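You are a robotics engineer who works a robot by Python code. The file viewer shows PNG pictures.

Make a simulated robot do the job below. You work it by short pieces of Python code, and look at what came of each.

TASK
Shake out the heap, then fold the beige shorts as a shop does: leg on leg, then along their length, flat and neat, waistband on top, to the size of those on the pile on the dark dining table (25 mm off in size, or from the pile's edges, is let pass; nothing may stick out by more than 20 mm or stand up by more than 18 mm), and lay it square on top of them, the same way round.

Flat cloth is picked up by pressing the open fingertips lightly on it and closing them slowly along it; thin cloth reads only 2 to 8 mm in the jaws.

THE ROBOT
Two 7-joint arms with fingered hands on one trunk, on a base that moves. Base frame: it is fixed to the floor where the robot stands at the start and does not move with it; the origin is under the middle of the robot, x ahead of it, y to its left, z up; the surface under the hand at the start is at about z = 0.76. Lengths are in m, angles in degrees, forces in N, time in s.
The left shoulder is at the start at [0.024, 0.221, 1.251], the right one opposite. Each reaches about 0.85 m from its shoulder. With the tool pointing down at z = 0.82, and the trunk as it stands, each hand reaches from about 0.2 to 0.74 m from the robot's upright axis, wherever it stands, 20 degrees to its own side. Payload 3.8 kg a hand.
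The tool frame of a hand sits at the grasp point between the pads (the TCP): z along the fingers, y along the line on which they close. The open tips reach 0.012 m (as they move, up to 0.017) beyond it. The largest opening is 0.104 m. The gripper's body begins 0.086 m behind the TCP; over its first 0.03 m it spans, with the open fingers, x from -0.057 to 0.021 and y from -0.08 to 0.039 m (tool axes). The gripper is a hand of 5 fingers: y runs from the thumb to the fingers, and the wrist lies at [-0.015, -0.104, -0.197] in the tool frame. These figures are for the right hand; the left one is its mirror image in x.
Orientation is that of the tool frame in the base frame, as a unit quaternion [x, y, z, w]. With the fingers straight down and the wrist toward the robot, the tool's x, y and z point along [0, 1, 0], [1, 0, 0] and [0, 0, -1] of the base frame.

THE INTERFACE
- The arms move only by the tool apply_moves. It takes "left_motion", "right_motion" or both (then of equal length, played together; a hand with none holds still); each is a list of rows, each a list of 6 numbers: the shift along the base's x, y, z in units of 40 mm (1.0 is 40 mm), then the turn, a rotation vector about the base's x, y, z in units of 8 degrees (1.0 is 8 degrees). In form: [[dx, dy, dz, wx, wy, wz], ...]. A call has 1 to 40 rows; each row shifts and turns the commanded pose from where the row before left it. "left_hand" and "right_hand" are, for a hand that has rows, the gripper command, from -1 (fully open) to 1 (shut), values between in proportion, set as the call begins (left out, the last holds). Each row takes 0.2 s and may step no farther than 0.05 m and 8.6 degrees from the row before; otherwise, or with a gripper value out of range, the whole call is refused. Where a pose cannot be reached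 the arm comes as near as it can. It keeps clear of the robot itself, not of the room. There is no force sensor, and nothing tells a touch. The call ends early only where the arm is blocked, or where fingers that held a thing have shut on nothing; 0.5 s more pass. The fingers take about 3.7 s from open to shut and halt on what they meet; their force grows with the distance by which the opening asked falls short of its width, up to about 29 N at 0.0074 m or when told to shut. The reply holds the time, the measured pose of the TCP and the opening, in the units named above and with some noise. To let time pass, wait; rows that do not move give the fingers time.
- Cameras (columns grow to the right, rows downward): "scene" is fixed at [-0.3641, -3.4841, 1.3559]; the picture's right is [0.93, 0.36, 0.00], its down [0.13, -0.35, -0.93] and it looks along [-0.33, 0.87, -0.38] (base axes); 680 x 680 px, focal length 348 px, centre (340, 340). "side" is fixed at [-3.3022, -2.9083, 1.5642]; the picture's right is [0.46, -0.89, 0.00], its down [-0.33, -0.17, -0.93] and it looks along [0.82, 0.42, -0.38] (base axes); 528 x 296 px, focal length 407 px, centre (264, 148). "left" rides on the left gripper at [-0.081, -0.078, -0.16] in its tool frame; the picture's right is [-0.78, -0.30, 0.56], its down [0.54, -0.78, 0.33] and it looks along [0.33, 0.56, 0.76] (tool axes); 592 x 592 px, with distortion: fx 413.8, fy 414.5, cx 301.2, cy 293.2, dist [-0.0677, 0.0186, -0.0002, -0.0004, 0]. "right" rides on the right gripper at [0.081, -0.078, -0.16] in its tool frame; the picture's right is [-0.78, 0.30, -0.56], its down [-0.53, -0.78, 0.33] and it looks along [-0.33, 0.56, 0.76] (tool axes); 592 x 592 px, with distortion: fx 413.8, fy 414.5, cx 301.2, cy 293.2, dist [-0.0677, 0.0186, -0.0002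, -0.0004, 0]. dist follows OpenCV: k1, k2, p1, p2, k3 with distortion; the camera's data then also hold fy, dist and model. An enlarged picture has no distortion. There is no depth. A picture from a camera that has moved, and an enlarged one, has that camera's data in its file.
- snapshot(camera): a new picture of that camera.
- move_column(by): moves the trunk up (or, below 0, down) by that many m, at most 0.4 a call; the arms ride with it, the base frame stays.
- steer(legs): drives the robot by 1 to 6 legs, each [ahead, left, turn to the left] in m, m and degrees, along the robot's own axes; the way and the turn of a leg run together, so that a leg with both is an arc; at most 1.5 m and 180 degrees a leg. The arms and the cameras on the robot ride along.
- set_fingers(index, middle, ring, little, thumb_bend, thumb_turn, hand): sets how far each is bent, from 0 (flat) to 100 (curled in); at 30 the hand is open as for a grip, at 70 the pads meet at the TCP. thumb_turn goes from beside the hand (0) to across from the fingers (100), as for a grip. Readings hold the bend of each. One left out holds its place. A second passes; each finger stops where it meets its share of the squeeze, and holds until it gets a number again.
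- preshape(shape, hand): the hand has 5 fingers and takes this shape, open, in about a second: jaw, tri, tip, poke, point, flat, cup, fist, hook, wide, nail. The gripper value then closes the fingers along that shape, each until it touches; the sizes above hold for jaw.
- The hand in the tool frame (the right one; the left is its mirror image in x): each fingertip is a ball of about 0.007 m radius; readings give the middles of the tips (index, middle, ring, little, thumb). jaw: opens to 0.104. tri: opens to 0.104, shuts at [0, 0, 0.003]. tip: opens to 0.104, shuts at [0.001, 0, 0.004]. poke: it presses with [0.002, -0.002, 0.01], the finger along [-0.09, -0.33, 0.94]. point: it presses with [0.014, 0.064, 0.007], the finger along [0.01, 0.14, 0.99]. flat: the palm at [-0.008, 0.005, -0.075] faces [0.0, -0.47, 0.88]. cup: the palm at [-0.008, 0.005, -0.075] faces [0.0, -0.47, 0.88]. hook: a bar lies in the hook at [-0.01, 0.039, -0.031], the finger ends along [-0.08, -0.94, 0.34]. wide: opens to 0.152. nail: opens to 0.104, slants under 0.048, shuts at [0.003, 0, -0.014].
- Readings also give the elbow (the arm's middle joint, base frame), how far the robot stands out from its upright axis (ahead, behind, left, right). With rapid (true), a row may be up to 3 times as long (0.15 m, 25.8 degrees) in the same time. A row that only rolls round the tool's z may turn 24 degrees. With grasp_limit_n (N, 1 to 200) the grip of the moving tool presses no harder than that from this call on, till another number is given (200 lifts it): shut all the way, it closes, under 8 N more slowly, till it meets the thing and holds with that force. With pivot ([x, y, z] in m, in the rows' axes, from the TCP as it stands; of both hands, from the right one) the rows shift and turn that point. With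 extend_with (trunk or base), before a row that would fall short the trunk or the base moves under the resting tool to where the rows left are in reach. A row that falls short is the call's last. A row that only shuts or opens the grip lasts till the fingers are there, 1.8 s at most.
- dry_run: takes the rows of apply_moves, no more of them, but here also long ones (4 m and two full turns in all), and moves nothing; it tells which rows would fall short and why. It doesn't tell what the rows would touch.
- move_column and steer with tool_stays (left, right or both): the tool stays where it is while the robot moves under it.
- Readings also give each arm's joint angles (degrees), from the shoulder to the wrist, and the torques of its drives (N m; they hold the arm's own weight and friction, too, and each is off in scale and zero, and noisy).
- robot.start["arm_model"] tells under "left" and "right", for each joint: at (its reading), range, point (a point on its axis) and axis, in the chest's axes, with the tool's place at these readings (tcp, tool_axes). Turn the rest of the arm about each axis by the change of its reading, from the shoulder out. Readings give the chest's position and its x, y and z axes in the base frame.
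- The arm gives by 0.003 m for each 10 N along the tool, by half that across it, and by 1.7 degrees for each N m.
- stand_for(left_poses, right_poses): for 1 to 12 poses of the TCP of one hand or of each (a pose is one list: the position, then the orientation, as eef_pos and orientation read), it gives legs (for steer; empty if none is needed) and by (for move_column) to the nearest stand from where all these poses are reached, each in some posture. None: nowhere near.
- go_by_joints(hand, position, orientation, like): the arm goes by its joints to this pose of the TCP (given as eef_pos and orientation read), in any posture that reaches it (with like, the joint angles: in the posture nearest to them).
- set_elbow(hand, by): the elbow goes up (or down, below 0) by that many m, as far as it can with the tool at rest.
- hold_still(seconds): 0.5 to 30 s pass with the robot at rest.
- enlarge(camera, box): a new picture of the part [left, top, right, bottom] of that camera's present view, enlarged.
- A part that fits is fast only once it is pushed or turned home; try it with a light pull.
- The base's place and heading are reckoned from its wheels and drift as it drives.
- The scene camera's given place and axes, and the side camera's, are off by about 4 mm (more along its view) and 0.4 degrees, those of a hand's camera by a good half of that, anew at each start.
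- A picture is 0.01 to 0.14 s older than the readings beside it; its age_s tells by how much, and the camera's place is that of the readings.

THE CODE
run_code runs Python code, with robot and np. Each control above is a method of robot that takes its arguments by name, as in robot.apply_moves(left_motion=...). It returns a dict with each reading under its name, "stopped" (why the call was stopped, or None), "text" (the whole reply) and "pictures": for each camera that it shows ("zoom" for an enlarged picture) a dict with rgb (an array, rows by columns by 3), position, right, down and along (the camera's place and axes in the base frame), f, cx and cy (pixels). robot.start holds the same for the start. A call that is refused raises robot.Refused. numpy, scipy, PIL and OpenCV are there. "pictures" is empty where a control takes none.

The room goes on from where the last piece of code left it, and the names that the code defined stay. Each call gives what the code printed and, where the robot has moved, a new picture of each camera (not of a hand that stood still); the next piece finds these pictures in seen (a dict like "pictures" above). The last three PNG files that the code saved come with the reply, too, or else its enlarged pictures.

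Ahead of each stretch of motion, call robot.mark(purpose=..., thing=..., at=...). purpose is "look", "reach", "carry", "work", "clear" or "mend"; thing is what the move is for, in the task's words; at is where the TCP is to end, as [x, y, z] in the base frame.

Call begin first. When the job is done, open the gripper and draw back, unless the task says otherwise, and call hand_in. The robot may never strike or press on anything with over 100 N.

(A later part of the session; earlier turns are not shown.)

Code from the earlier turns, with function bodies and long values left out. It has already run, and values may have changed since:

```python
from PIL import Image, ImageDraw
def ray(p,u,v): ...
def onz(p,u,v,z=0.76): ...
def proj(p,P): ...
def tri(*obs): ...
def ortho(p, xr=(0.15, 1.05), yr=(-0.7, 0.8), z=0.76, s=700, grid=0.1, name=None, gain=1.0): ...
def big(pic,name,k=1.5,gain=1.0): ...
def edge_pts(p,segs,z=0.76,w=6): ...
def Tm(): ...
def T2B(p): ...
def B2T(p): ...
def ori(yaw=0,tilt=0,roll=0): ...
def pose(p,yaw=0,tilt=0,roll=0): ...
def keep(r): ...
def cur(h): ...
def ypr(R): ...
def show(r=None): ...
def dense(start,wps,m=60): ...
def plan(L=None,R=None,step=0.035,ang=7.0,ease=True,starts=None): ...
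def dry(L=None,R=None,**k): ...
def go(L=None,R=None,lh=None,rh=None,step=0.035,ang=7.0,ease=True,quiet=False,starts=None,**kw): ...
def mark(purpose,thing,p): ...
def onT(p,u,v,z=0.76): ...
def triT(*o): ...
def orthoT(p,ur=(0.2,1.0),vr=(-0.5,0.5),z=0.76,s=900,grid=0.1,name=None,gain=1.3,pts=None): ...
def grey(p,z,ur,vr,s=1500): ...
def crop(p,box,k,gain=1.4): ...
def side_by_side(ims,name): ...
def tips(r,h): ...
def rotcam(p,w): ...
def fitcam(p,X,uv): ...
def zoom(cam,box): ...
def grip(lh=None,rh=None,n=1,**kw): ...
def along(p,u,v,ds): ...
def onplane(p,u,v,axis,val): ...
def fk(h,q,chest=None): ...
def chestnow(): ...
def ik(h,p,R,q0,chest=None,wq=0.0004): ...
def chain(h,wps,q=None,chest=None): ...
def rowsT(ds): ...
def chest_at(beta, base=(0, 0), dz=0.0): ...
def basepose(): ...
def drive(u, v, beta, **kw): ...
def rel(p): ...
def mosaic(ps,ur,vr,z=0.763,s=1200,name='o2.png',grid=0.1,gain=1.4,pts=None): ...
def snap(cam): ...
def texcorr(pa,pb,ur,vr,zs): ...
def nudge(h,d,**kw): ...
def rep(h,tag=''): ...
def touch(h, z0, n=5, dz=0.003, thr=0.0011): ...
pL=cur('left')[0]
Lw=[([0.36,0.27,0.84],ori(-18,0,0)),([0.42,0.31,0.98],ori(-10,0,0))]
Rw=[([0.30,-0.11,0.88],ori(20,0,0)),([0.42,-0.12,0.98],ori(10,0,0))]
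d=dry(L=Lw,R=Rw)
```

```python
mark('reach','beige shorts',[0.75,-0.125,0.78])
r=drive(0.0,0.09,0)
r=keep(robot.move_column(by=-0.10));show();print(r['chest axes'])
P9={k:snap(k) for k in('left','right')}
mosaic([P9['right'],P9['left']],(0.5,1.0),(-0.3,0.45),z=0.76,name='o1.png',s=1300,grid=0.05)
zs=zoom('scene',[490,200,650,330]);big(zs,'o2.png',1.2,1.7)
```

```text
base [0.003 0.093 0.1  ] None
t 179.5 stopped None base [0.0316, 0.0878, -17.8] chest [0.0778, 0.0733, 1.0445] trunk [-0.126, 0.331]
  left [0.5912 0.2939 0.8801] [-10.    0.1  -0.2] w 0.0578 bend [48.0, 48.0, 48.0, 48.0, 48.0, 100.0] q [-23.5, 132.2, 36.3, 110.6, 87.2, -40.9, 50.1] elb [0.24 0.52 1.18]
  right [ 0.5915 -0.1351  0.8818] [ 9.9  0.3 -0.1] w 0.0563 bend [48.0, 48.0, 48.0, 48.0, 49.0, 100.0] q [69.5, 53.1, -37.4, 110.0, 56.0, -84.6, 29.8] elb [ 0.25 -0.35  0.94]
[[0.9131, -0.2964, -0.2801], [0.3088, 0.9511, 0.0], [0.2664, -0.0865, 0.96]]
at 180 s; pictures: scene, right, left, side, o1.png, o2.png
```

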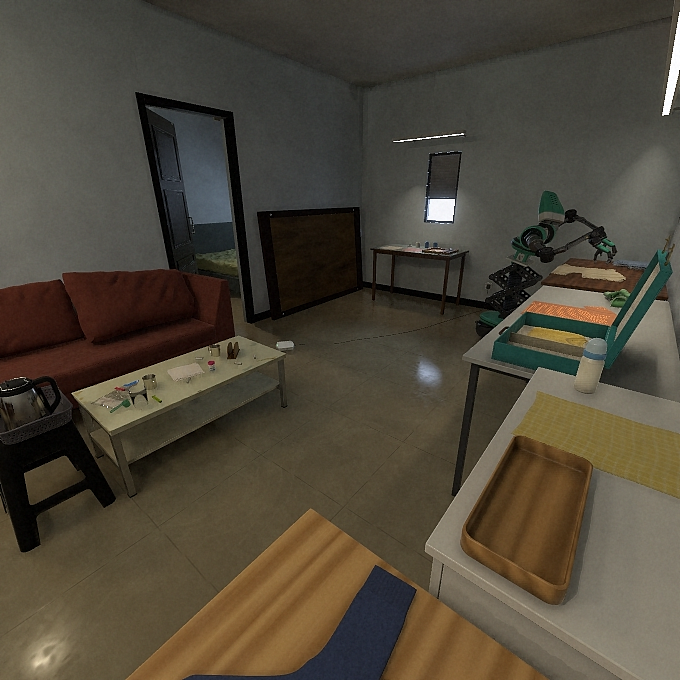

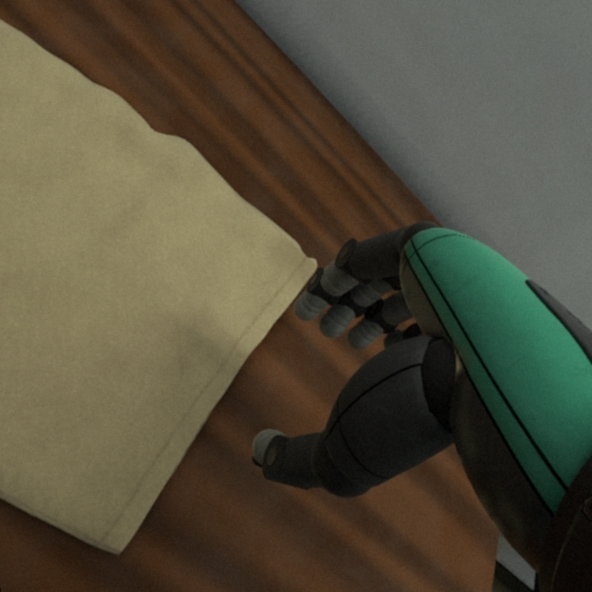

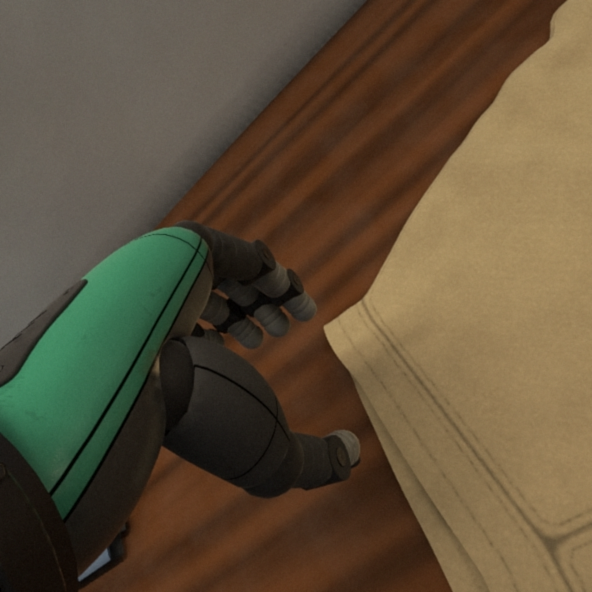

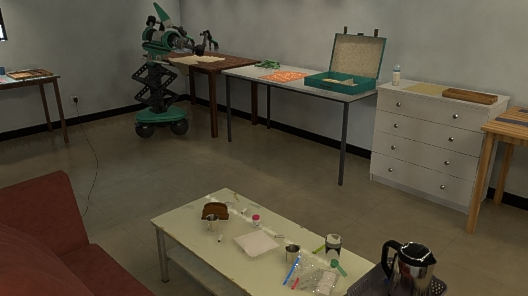

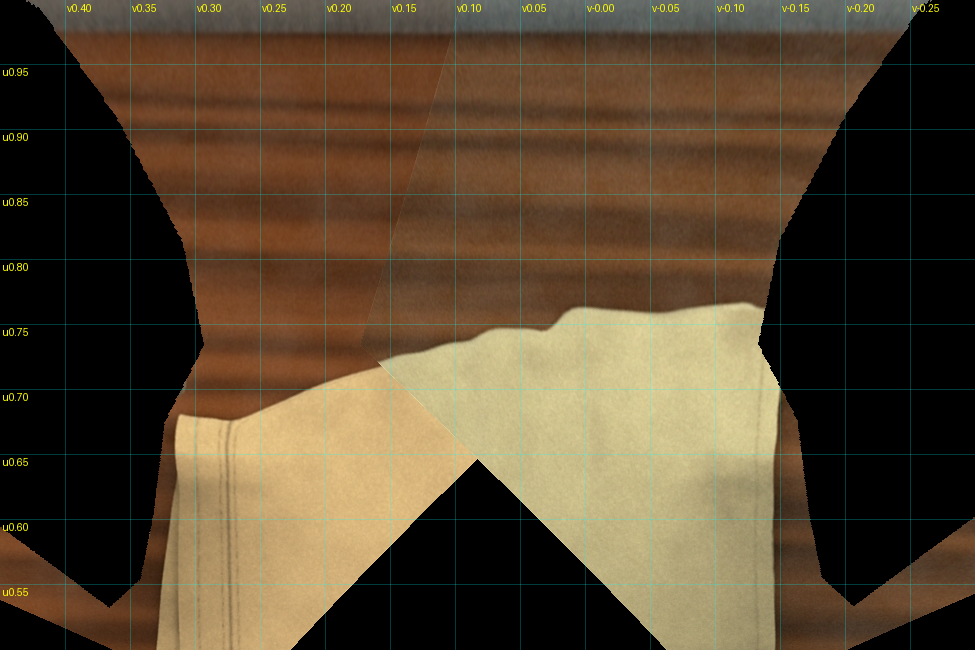

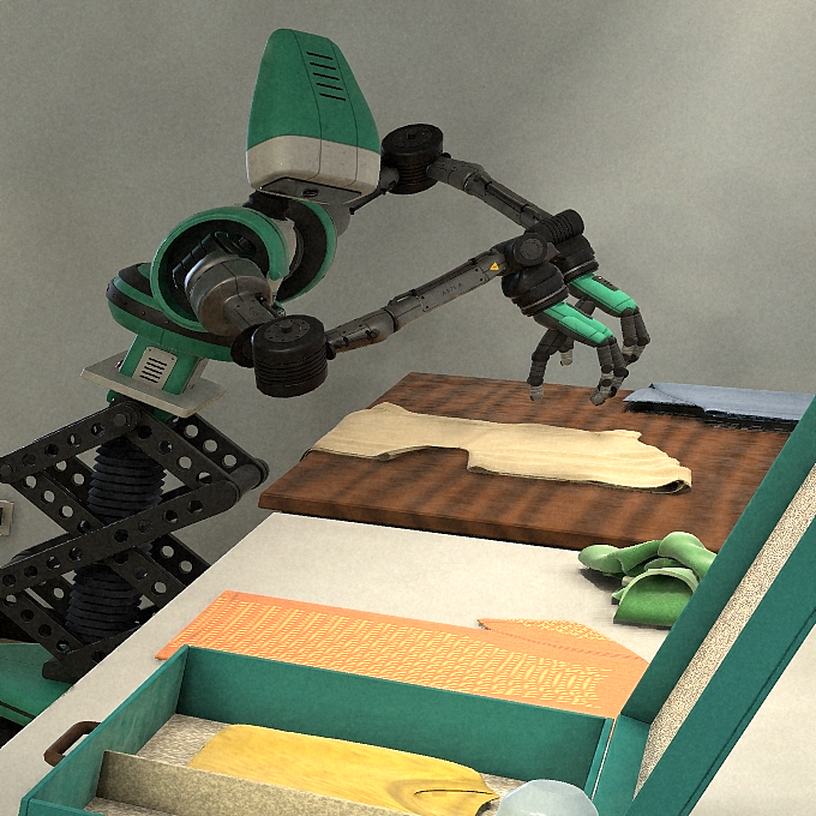

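```python
Lw=[([0.655,0.286,0.82],ori(-3,0,0)),([0.662,0.286,0.777],ori(-3,0,0))]
Rw=[([0.73,-0.122,0.82],ori(3,0,0)),([0.743,-0.122,0.777],ori(3,0,0))]
chain('right',Rw+[([0.865,-0.105,0.785],ori(5,28,0))]);chain('left',Lw+[([0.725,0.30,0.785],ori(0,15,0))])
d=dry(L=Lw+[([0.725,0.30,0.785],ori(0,15,0))],R=Rw+[([0.865,-0.105,0.785],ori(5,28,0))])
def touch2(zs,n=5,dz=0.0025,thr=0.0011):
    zs=dict(zs);act=set(zs)
    for i in range(n):
        k={h+'_motion':rowsT([[0,0,-dz]]) for h in act}
        keep(robot.apply_moves(**k))
        for h in list(act):
            zs[h]-=dz;rep(h,h[0]+' %.4f'%zs[h])
            if cur(h)[0][2]-zs[h]>thr:act.discard(h)
        if not act:break
    return zs
if 'every row' in d['text']:
    r=go(L=Lw,R=Rw,lh=0.1,rh=0.1,step=0.03)
    zl=zoom('left',[190,240,450,500]);zr=zoom('right',[150,240,410,500])
    side_by_side([crop(zl,(0,0,592,592),1,1.7),crop(zr,(0,0,592,592),1,1.7)],'o1.png')
```

```text
r [ 0.73 -0.12  0.82] q [ 80.  32. -47.  72.  44. -73.  24.] err 0.000 0.0 elb [ 0.33 -0.26  0.94] wr [ 0.63 -0.14  1.02]
r [ 0.74 -0.12  0.78] q [ 78.  29. -48.  66.  43. -67.  22.] err 0.000 0.0 elb [ 0.33 -0.25  0.92] wr [ 0.64 -0.14  0.97]
r [ 0.86 -0.1   0.78] q [ 81.  16. -49.  38.  33. -26.  19.] err 0.000 0.0 elb [ 0.36 -0.19  0.93] wr [ 0.68 -0.14  0.91]
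l [0.66 0.29 0.82] q [-38. 144.  38.  95.  83. -36.  61.] err 0.000 0.0 elb [0.3  0.47 1.16] wr [0.55 0.31 1.02]
l [0.66 0.29 0.78] q [-45. 145.  39.  92.  76. -34.  65.] err 0.000 0.0 elb [0.32 0.47 1.13] wr [0.56 0.31 0.97]
l [0.72 0.3  0.78] q [-54. 143.  46.  87.  46. -33.  86.] err 0.000 0.0 elb [0.33 0.48 1.1 ] wr [0.57 0.32 0.95]
dry 11 every row is in reach
left fingertips at the last pose, as now bent (base frame): [[0.815, 0.046, 0.788], [0.82, 0.062, 0.788], [0.825, 0.078, 0.791], [0.829, 0.093, 0.805], [0.75, 0.073, 0.771]]
right fingertips at the last pose, as now bent (base frame): [[0.825, -0.368, 0.796], [0.822, -0.385, 0.796], [0.816, -0.401, 0.8], [0.809, -0.414, 0.811], [0.762, -0.359, 0.764]]
t 181.6 stopped None base [0.0316, 0.0878, -17.8] chest [0.0782, 0.0733, 1.0455] trunk [-0.126, 0.331]
  left [0.6625 0.286  0.7745] [-3.2 -0.3  0.1] w 0.0464 bend [52.0, 52.0, 51.0, 52.0, 51.0, 100.0] q [-49.9, 141.1, 46.5, 92.1, 73.1, -38.6, 62.2] elb [0.32 0.48 1.11]
  right [ 0.7437 -0.1224  0.7748] [ 3.1 -0.6  0.2] w 0.0445 bend [52.0, 52.0, 52.0, 52.0, 53.0, 100.0] q [77.5, 28.4, -47.4, 64.7, 42.4, -67.4, 21.1] elb [ 0.33 -0.25  0.92]
at 182 s; pictures: scene, right, left, side, o1.png
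```

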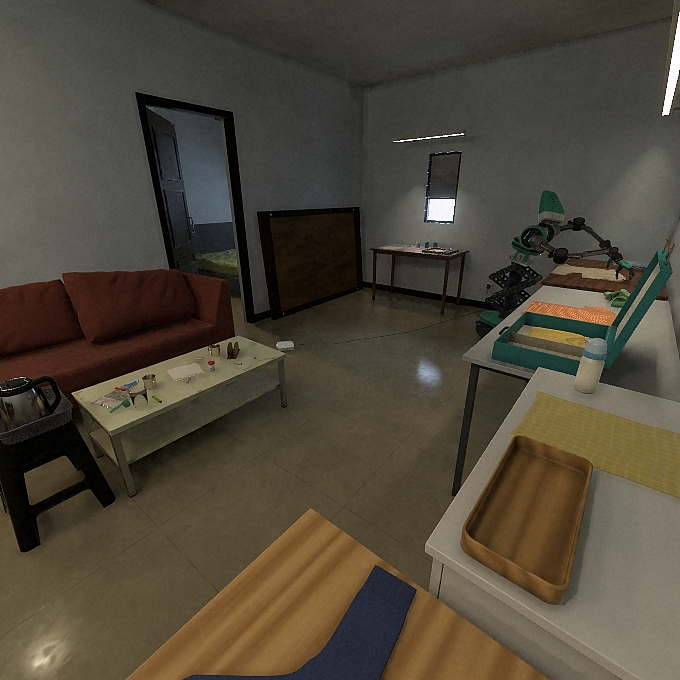

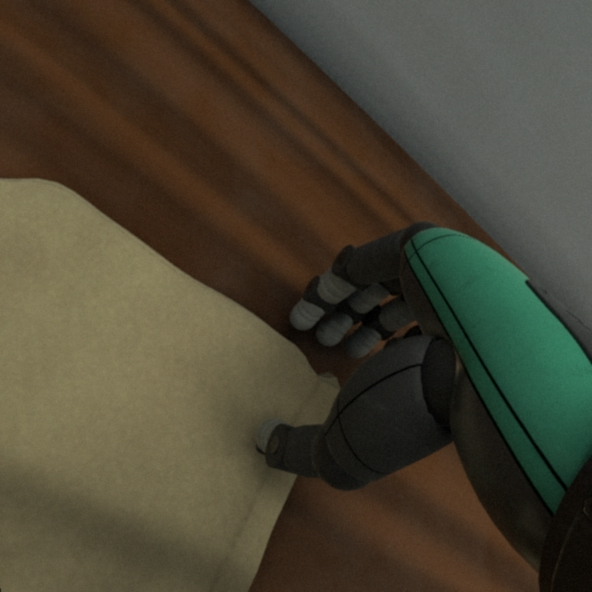

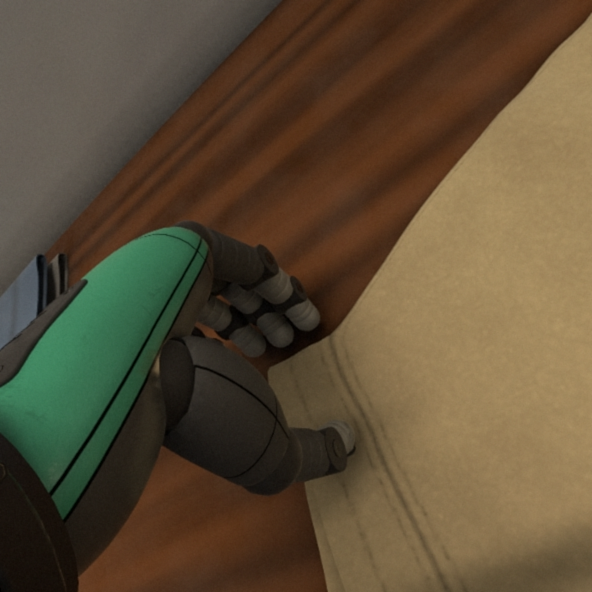

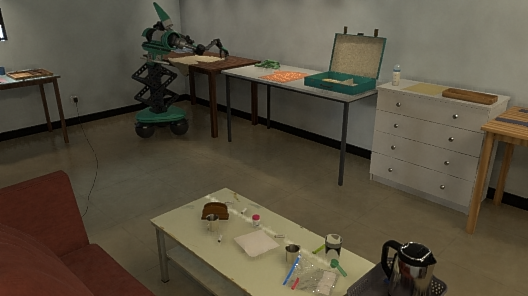

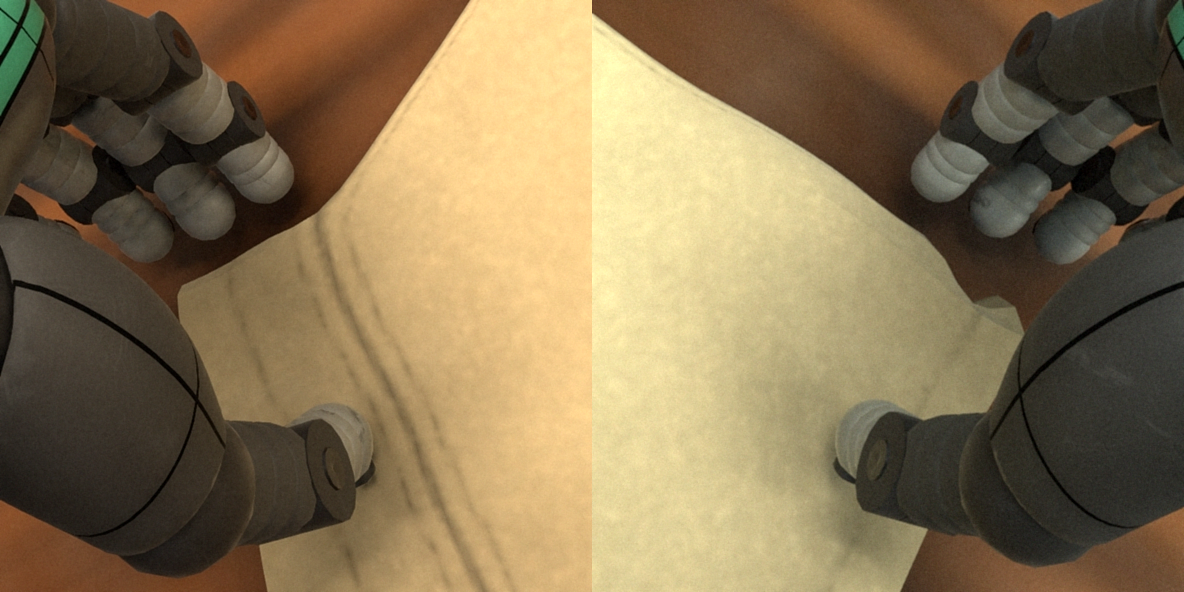

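```python
rep('left');rep('right')
zs_=touch2({'left':cur('left')[0][2],'right':cur('right')[0][2]},dz=0.003)
r=grip(lh=1,rh=1,n=4);rep('left');rep('right');print(r['left_bend'],r['right_bend'])
zl=zoom('left',[190,240,450,500]);zr=zoom('right',[150,240,410,500])
side_by_side([crop(zl,(0,0,592,592),1,1.7),crop(zr,(0,0,592,592),1,1.7)],'o1.png')
```

```text
[0.6625 0.286  0.7745] [-3.2 -0.3  0.1] tipz [0.7709 0.7696 0.7734 0.786  0.7717] tq [15.61, 0.71, 7.12, -2.32, -0.58, 0.45, 0.05] w 0.0464
 [ 0.7437 -0.1224  0.7748] [ 3.1 -0.6  0.2] tipz [0.7704 0.771  0.7744 0.7868 0.7726] tq [18.39, 2.22, 5.83, 4.26, -0.48, 0.84, -0.04] w 0.0445
l 0.7715 [0.6628 0.2862 0.772 ] [-3.2 -0.4  0.2] tipz [0.7684 0.7671 0.7709 0.7835 0.7688] tq [15.0, 1.4, 7.25, -2.87, -0.42, 0.38, -0.04] w 0.0464
r 0.7718 [ 0.7431 -0.1222  0.7722] [ 3.1 -0.5  0.3] tipz [0.7678 0.7684 0.7718 0.7842 0.77  ] tq [18.18, 2.56, 5.56, 3.94, -0.45, 0.8, 0.02] w 0.0445
l 0.7685 [0.6623 0.2861 0.7709] [-3.1 -0.3  0.1] tipz [0.7673 0.766  0.7698 0.7824 0.7682] tq [13.09, 1.52, 5.97, -2.27, -0.32, 0.05, -0.09] w 0.0466
r 0.7688 [ 0.7433 -0.1225  0.7694] [ 3.1 -0.5  0.3] tipz [0.765  0.7656 0.769  0.7814 0.7672] tq [18.16, 1.63, 5.71, 4.03, -0.38, 0.79, -0.12] w 0.0445
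r 0.7658 [ 0.7429 -0.1227  0.7671] [ 3.1 -0.5  0.3] tipz [0.7627 0.7633 0.7667 0.7791 0.7649] tq [18.01, 1.42, 5.23, 3.4, -0.27, 0.5, -0.1] w 0.0445
 [0.662  0.2857 0.7714] [-3.2 -0.3  0.1] tipz [0.769  0.7672 0.7702 0.7838 0.7686] tq [13.46, 0.52, 5.8, -2.61, -0.55, 0.14, -0.05] w 0.0
 [ 0.7429 -0.1224  0.7672] [ 2.9 -0.5  0.3] tipz [0.7634 0.7626 0.7665 0.7787 0.7641] tq [17.56, 2.28, 5.27, 3.66, -0.33, 0.6, -0.11] w 0.0
[71.0, 72.0, 72.0, 72.0, 65.0, 100.0] [69.0, 71.0, 71.0, 72.0, 70.0, 100.0]
at 187 s; pictures: scene, right, left, side, o1.png
```

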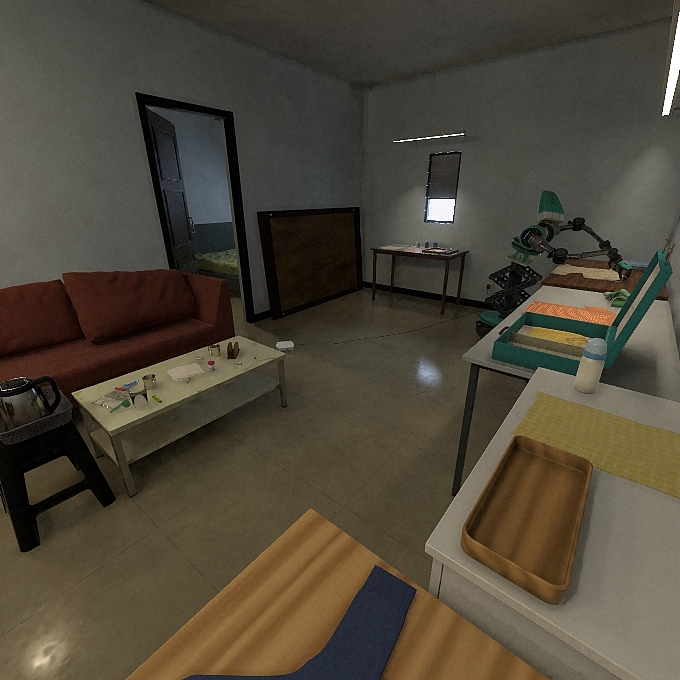

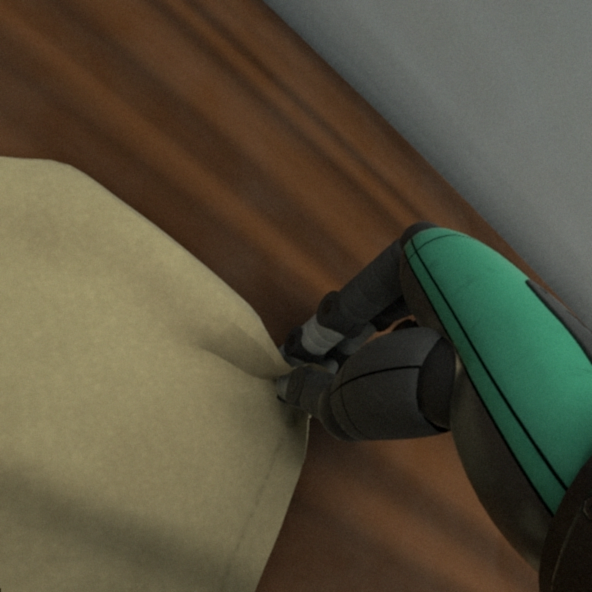

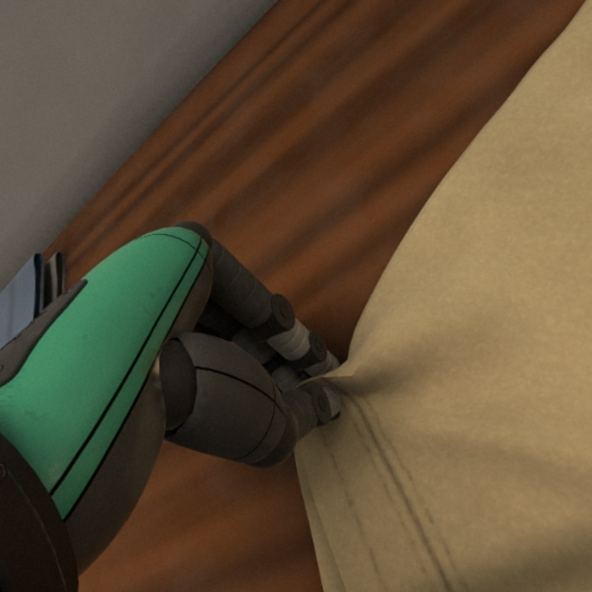

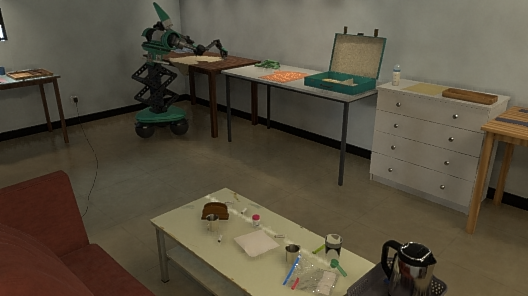

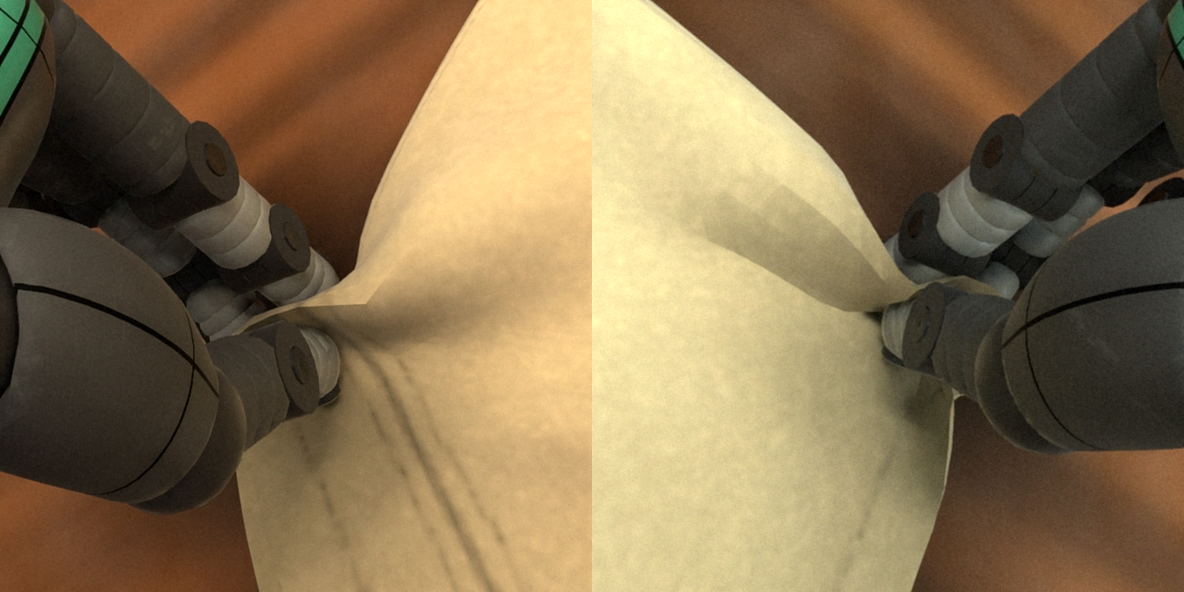

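```python
Lw=[([0.668,0.287,0.783],ori(-2,3,0)),([0.726,0.297,0.785],ori(4,12,0))]
Rw=[([0.755,-0.120,0.781],ori(3,4,0)),([0.862,-0.097,0.785],ori(9,27,0))]
d=dry(L=Lw,R=Rw)
if 'every row' in d['text']:
    mark('work','beige shorts',Rw[-1][0])
    r=go(L=Lw,R=Rw,step=0.015)
    zd=zoom('side',[165,42,235,81]);big(zd,'o2.png',1.8,1.5)
    zs=zoom('scene',[550,245,640,295]);big(zs,'o1.png',1.3,1.5)
```

```text
dry 6 every row is in reach
left fingertips at the last pose, as now bent (base frame): [[0.782, 0.053, 0.78], [0.785, 0.071, 0.779], [0.789, 0.086, 0.782], [0.793, 0.102, 0.795], [0.77, 0.064, 0.777]]
right fingertips at the last pose, as now bent (base frame): [[0.797, -0.351, 0.782], [0.794, -0.368, 0.782], [0.787, -0.385, 0.784], [0.781, -0.399, 0.796], [0.787, -0.358, 0.779]]
t 189.2 stopped None base [0.0316, 0.0878, -17.8] chest [0.0781, 0.0733, 1.0453] trunk [-0.126, 0.331]
  left [0.7266 0.2977 0.7823] [ 4.2 11.9 -0.5] w 0.0 bend [70.0, 72.0, 72.0, 72.0, 66.0, 100.0] q [-54.8, 144.7, 48.0, 84.6, 53.0, -36.9, 82.8] elb [0.33 0.47 1.1 ]
  right [ 0.862  -0.0966  0.7841] [ 8.9 26.9 -0.4] w 0.0 bend [70.0, 71.0, 72.0, 72.0, 70.0, 100.0] q [81.1, 15.5, -46.1, 37.4, 40.0, -26.6, 7.3] elb [ 0.36 -0.19  0.93]
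at 190 s; pictures: scene, right, left, side, o2.png, o1.png
```

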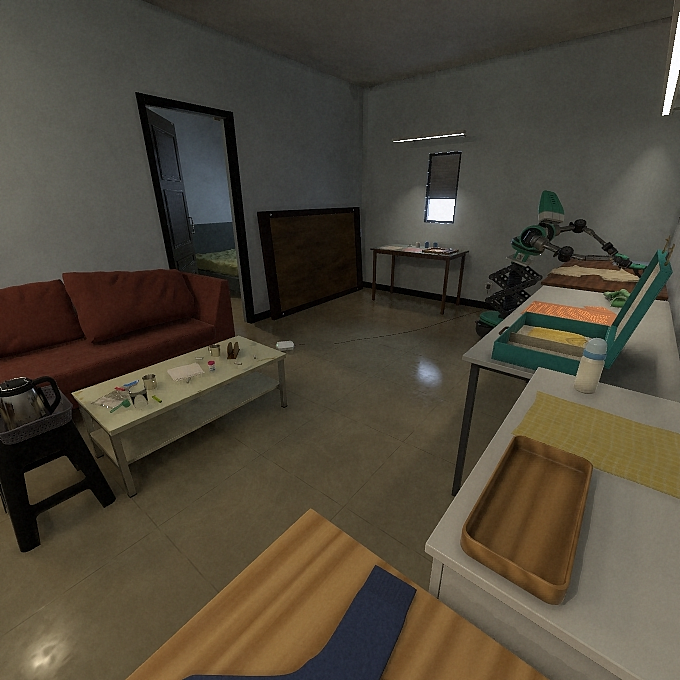

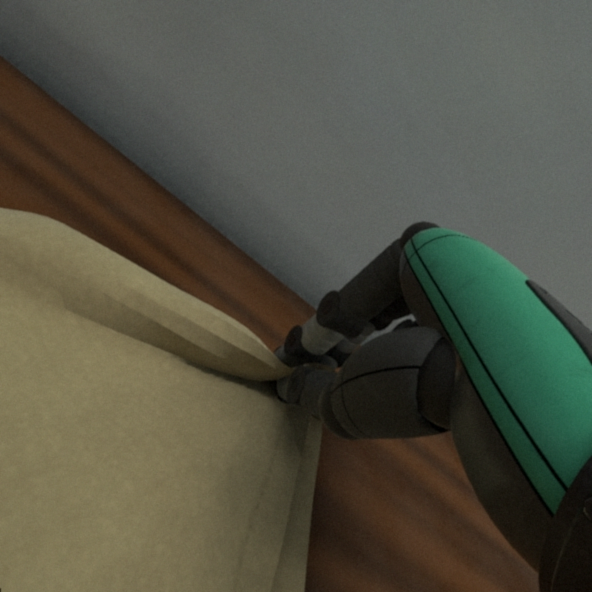

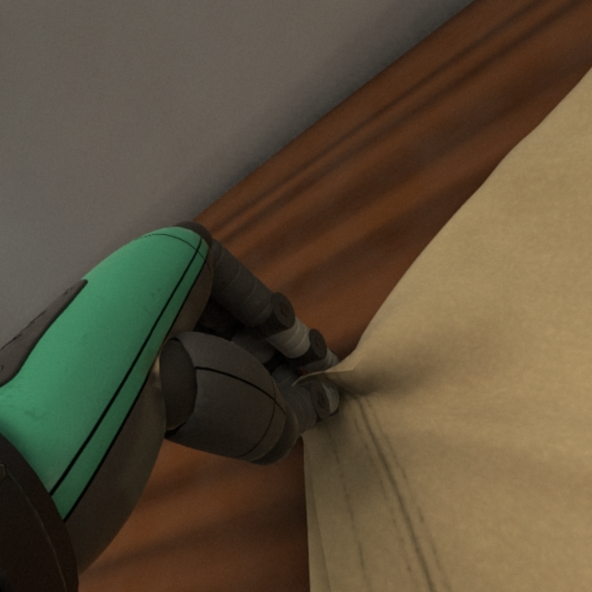

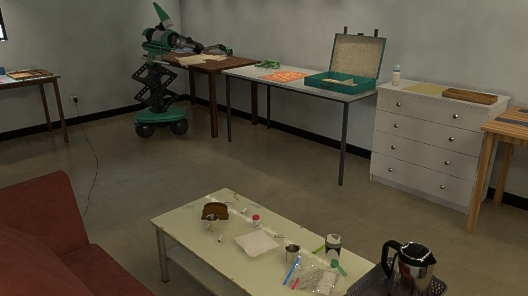

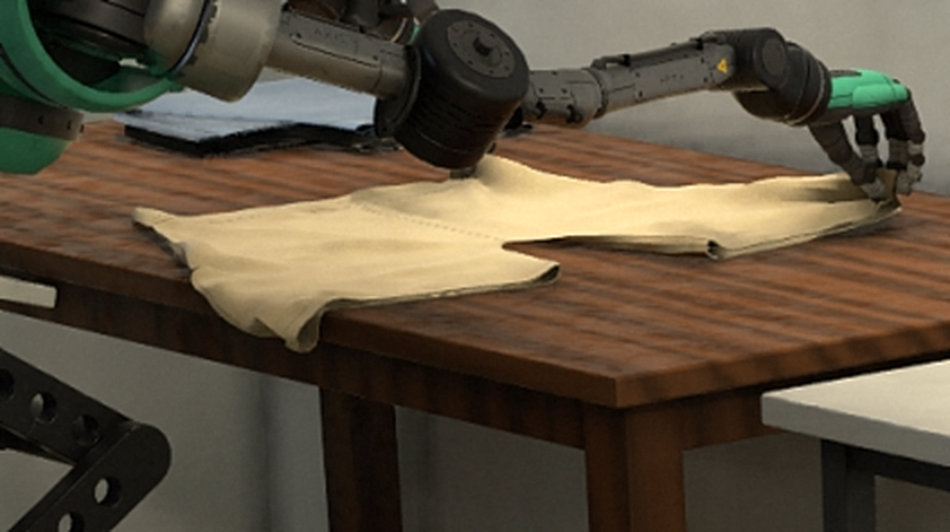

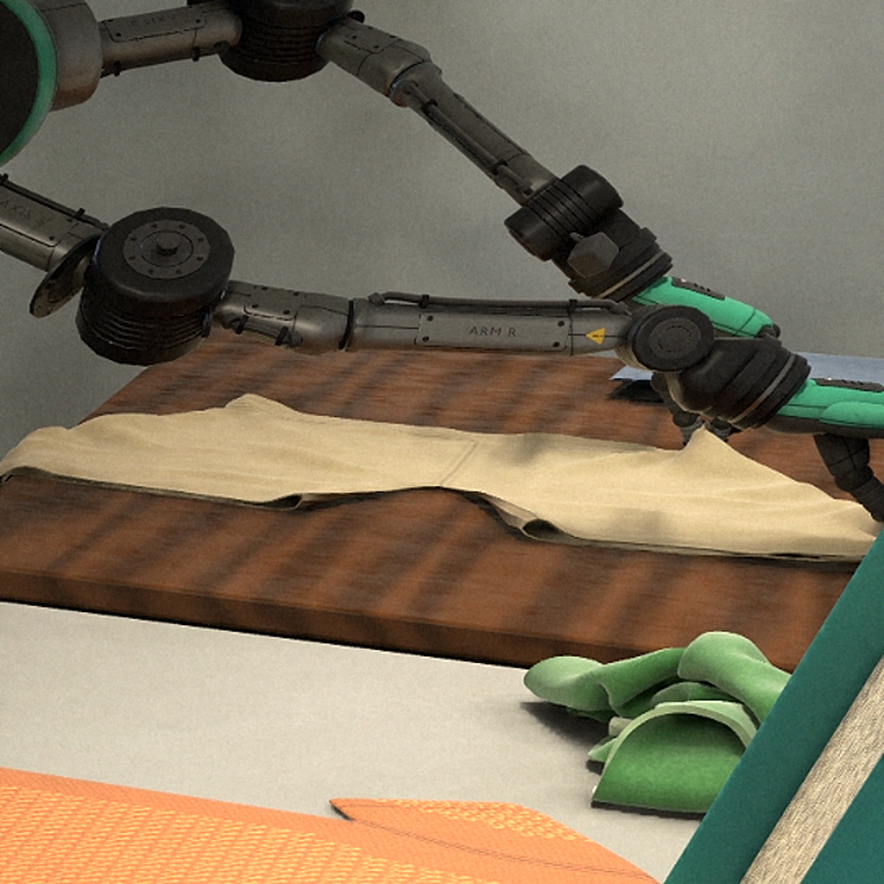

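```python
for nm,a_,b_ in[('near inner',(553,270),(290,500)),('far inner',(713,248),(535,528)),('crotch',(504,244),(438,487)),('near waist',(135,212),(248,396))]:
    print(nm,triT((zd,a_[0]/1.8,a_[1]/1.8),(zs,b_[0]/1.3,b_[1]/1.3)))
print('edge',onT(zd,325/1.8,305/1.8,0.76))
mosaic([zd],(0.2,0.95),(-0.3,0.45),z=0.762,name='o1.png',s=1100,grid=0.05,gain=1.2)
```

```text
near inner (array([ 0.4736, -0.1432,  0.771 ]), [0.0006, 0.0006])
far inner (array([ 0.634 , -0.1493,  0.7701]), [0.0001, 0.0001])
crotch (array([0.5579, 0.0358, 0.7611]), [0.0005, 0.0005])
near waist (array([0.3861, 0.3259, 0.7749]), [0.0004, 0.0004])
edge [ 0.29087292 -0.08495574  0.76      ]
at 190 s; pictures: o1.png
```

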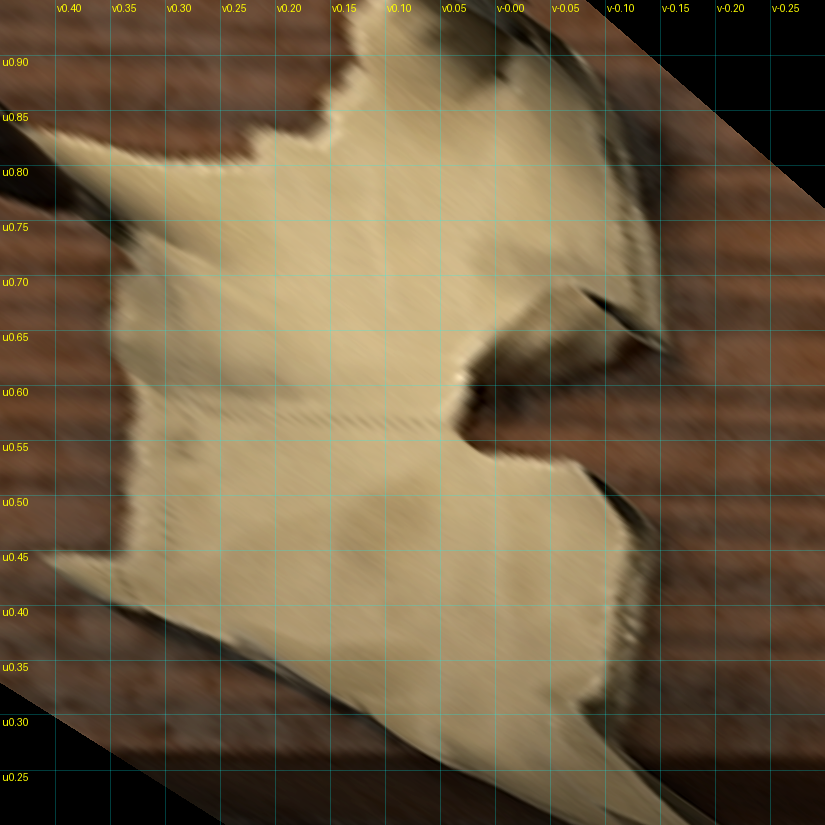

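```python
mark('mend','beige shorts',[0.435,-0.09,0.77])
r=go(R=[([0.812,-0.108,0.775],ori(5,8,0))],step=0.02,quiet=True)
r=grip(rh=0.1,n=2)
Rw=[([0.79,-0.11,0.83],ori(8,5,0)),([0.43,-0.10,0.85],ori(35,-5,0))]
chain('right',Rw+[([0.435,-0.09,0.77],ori(35,0,0))])
d=dry(R=Rw+[([0.435,-0.09,0.77],ori(35,0,0))])
if 'every row' in d['text']:
    r=go(R=Rw)
    P10={k:snap(k) for k in('left','right')}
    mosaic([P10['right'],P10['left']],(0.2,0.95),(-0.3,0.45),z=0.76,name='o1.png',s=1200,grid=0.05)
```

```text
r [ 0.79 -0.11  0.83] q [ 85.  22. -45.  52.  44. -63.  11.] err 0.000 0.0 elb [ 0.36 -0.22  0.96] wr [ 0.67 -0.14  1.02]
r [ 0.43 -0.1   0.85] q [ 71.  80. -49. 138.  79. -68.  22.] err 0.000 0.0 elb [ 0.16 -0.41  1.01] wr [ 0.37 -0.16  1.06]
r [ 0.44 -0.09  0.77] q [ 60.  82. -57. 138.  61. -52.  26.] err 0.000 0.0 elb [ 0.15 -0.41  1.  ] wr [ 0.36 -0.16  0.97]
dry 16 every row is in reach
right fingertips at the last pose, as now bent (base frame): [[0.414, -0.205, 0.767], [0.419, -0.221, 0.767], [0.423, -0.236, 0.771], [0.43, -0.25, 0.783], [0.356, -0.229, 0.768]]
t 195.5 stopped None base [0.0316, 0.0878, -17.8] chest [0.0784, 0.073, 1.0447] trunk [-0.126, 0.331]
  left [0.7266 0.2977 0.7826] [ 4.2 11.9 -0.3] w 0.0 bend [70.0, 72.0, 72.0, 72.0, 66.0, 100.0] q [-54.6, 144.6, 48.0, 84.7, 53.1, -37.0, 82.7] elb [0.33 0.47 1.1 ]
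  right [ 0.4301 -0.1002  0.8507] [34.9 -5.1 -0.2] w 0.047 bend [52.0, 52.0, 52.0, 52.0, 52.0, 100.0] q [52.9, 75.6, -29.5, 137.9, 76.8, -74.0, 20.7] elb [ 0.16 -0.41  0.98]
at 196 s; pictures: scene, right, side, o1.png
```

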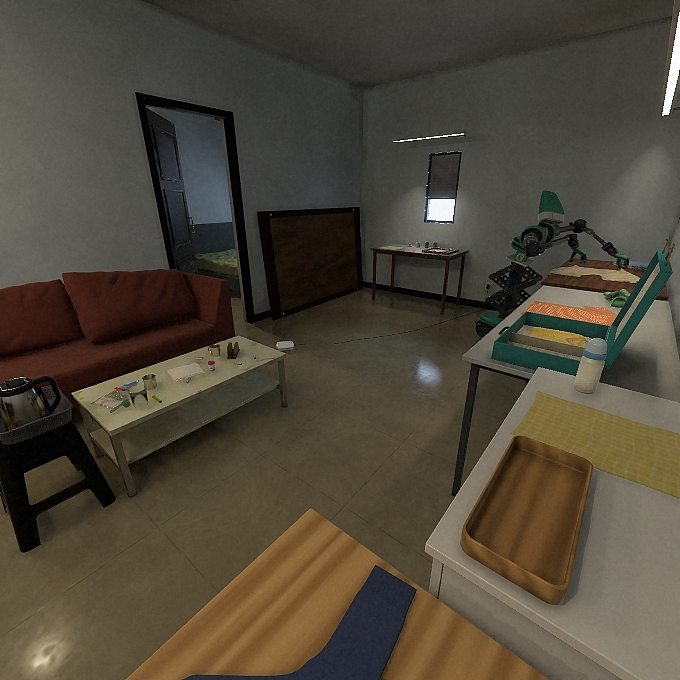

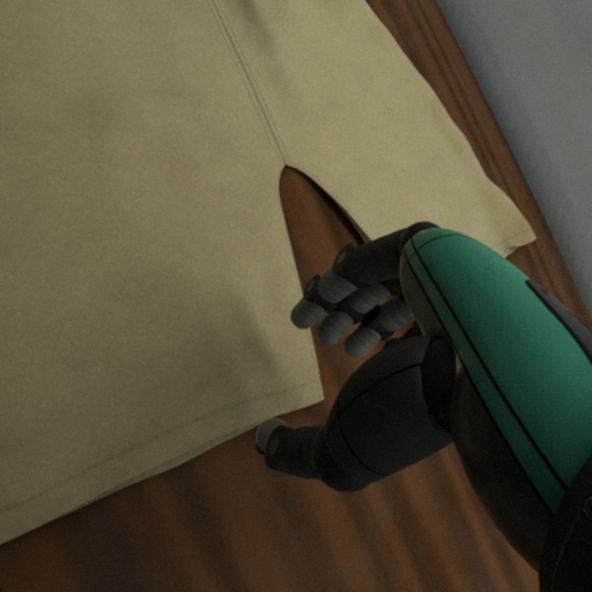

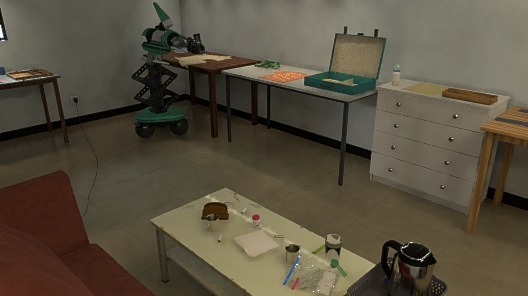

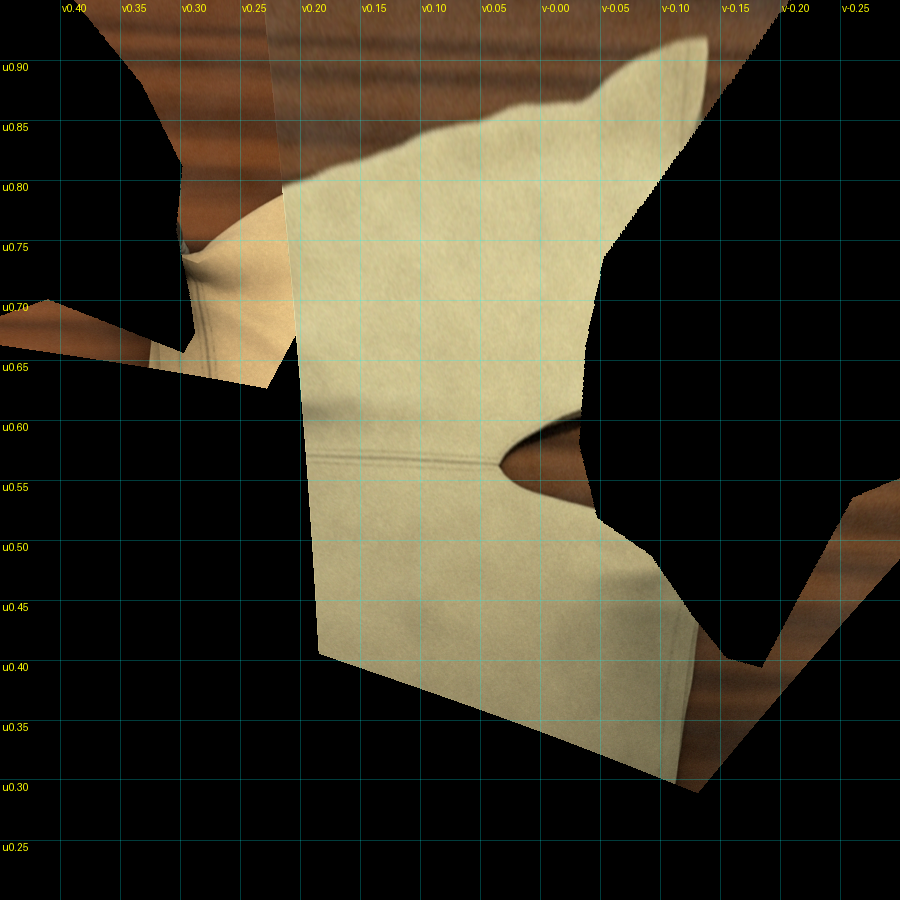

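```python
print(onT(P10['right'],323,400,0.763).round(3))
r=go(R=[([0.425,-0.085,0.775],ori(35,0,0))],step=0.03,quiet=True)
zR=touch('right',cur('right')[0][2],thr=0.001)
p=cur('right')[0]
r=go(R=[(p+[0.034,-0.014,0],ori(42,0,0))],step=0.012)
P11={k:snap(k) for k in('left','right')}
mosaic([P11['right'],P11['left']],(0.2,0.95),(-0.3,0.45),z=0.76,name='o1.png',s=1100,grid=0.05)
zd=zoom('side',[165,42,235,81]);big(zd,'o2.png',1.8,1.5)
```

```text
[ 0.493 -0.145  0.763]
0.775 [ 0.4251 -0.0847  0.7746] [34.9  0.2  0.1] tipz [0.7706 0.7703 0.7744 0.787  0.7719] tq [6.91, 6.79, 6.66, 1.89, -0.26, 0.8, -0.09] w 0.047
0.772 [ 0.4255 -0.0847  0.7715] [34.9  0.2  0.1] tipz [0.7675 0.7672 0.7713 0.7839 0.7688] tq [6.76, 6.41, 6.31, 1.35, -0.42, 0.76, -0.07] w 0.047
0.769 [ 0.4255 -0.0847  0.7702] [35.   0.2  0.1] tipz [0.7663 0.7659 0.77   0.7826 0.768 ] tq [6.36, 6.58, 5.36, 0.94, -0.43, 0.39, -0.1] w 0.047
t 199.0 stopped None base [0.0316, 0.0878, -17.8] chest [0.0789, 0.0727, 1.0432] trunk [-0.126, 0.331]
  left [0.7266 0.2977 0.7825] [ 4.2 11.9 -0.3] w 0.0 bend [70.0, 72.0, 72.0, 72.0, 66.0, 100.0] q [-54.2, 144.4, 48.0, 85.0, 53.2, -37.1, 82.6] elb [0.33 0.47 1.1 ]
  right [ 0.459  -0.0988  0.7697] [42.1 -0.3  0.1] w 0.0468 bend [52.0, 52.0, 52.0, 52.0, 52.0, 100.0] q [45.1, 75.8, -38.0, 131.0, 70.5, -55.3, 7.7] elb [ 0.15 -0.41  0.97]
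at 199 s; pictures: scene, right, side, o1.png, o2.png
```

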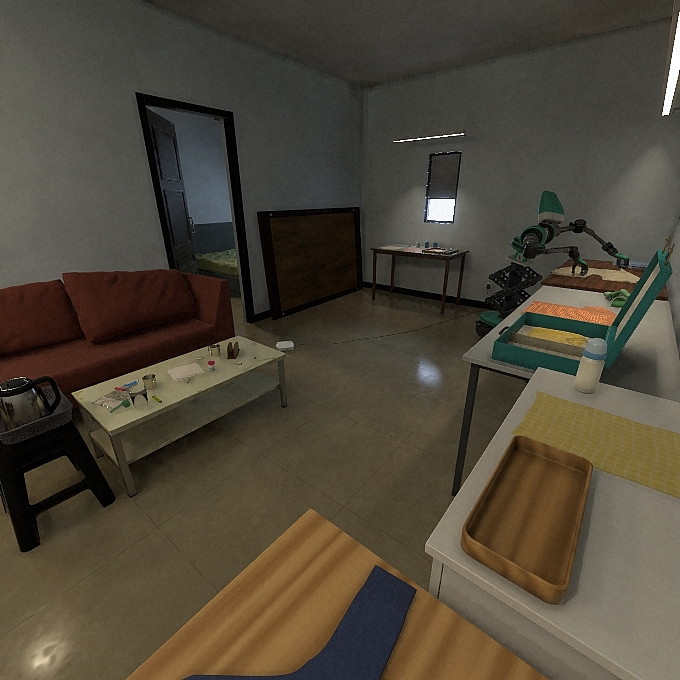

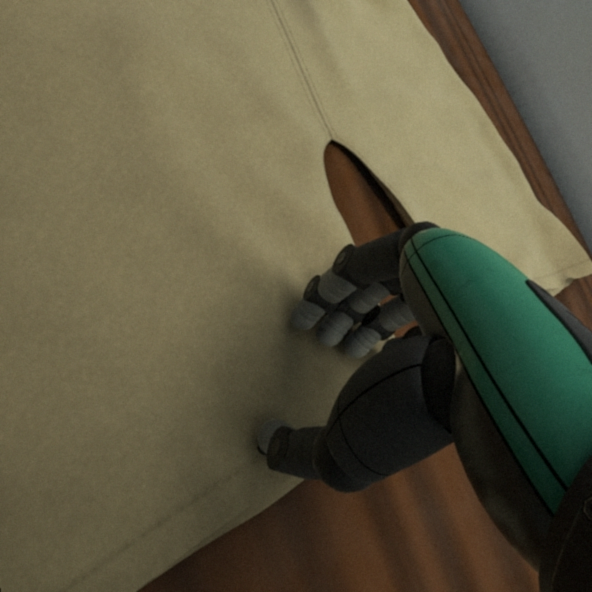

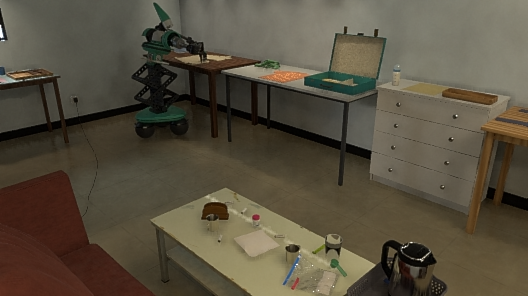

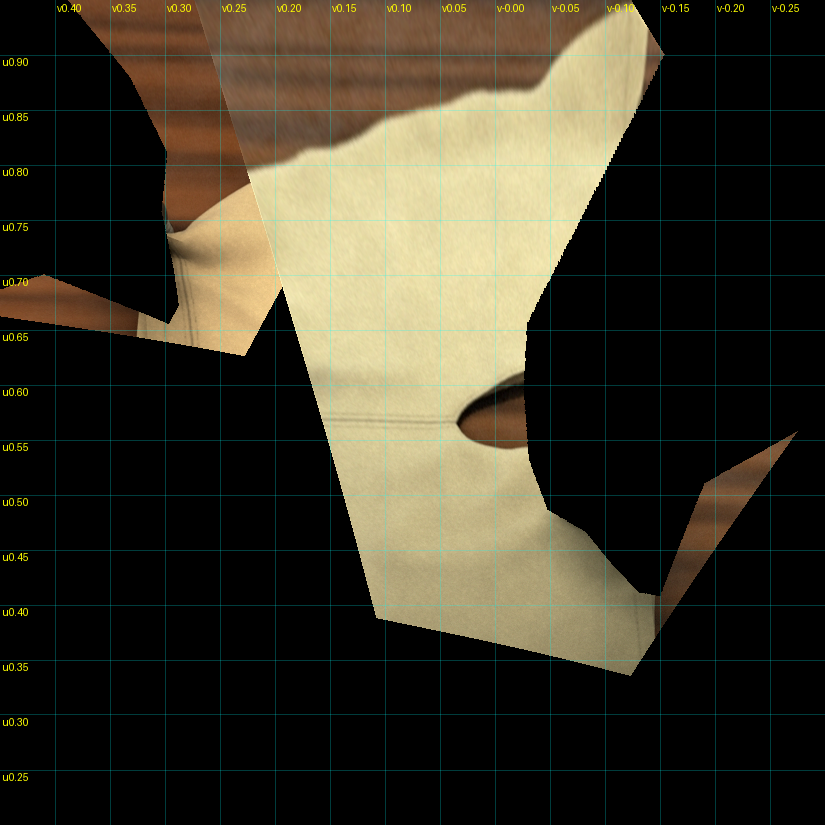

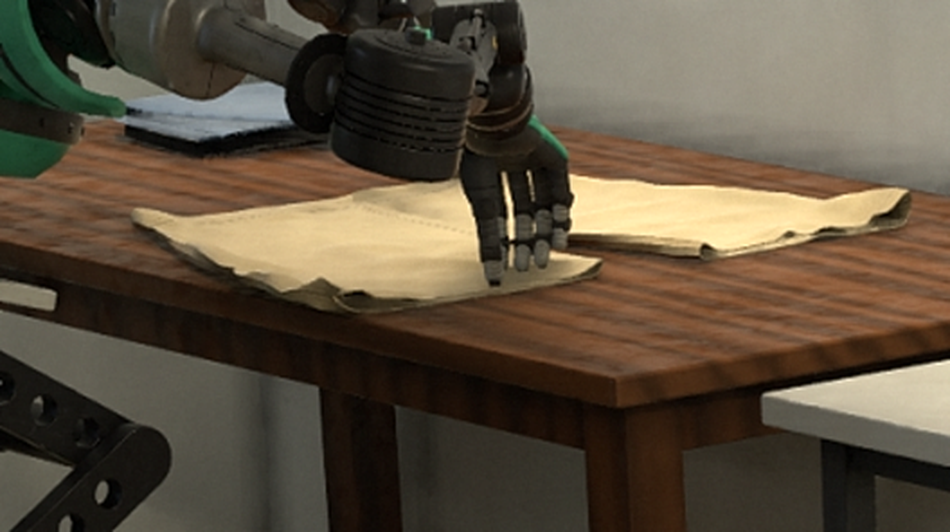

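```python
mark('reach','beige shorts',[0.82,-0.115,0.78])
r=go(R=[([0.46,-0.10,0.81],ori(42,0,0)),([0.50,-0.14,0.93],ori(35,-8,0))],step=0.03,quiet=True)
P12={k:snap(k) for k in('left','right')}
r=go(R=[([0.74,-0.125,0.86],ori(5,5,0))])
P13={k:snap(k) for k in('left','right')}
mosaic([P13['right'],P12['right'],P12['left']],(0.2,0.95),(-0.3,0.45),z=0.76,name='o1.png',s=1100,grid=0.05)
zd=zoom('side',[168,46,228,80]);big(zd,'o2.png',1.9,1.4)
zs=zoom('scene',[545,250,635,290]);Image.fromarray(np.clip(zs['rgb'][200:480]*1.4,0,255).astype(np.uint8)).resize((1360,560),Image.LANCZOS).save('o3.png')
```

```text
t 203.3 stopped None base [0.0316, 0.0878, -17.8] chest [0.0786, 0.0731, 1.0443] trunk [-0.126, 0.331]
  left [0.7267 0.2976 0.7826] [ 4.2 11.9 -0.3] w 0.0 bend [70.0, 72.0, 72.0, 72.0, 66.0, 100.0] q [-54.5, 144.6, 48.0, 84.8, 53.1, -37.0, 82.7] elb [0.33 0.47 1.1 ]
  right [ 0.7395 -0.1238  0.8597] [5.1 4.9 0.1] w 0.0468 bend [52.0, 52.0, 52.0, 52.0, 52.0, 100.0] q [81.8, 33.2, -46.2, 74.1, 45.1, -71.6, 21.9] elb [ 0.33 -0.27  0.95]
at 203 s; pictures: scene, right, side, o1.png, o2.png, o3.png
```

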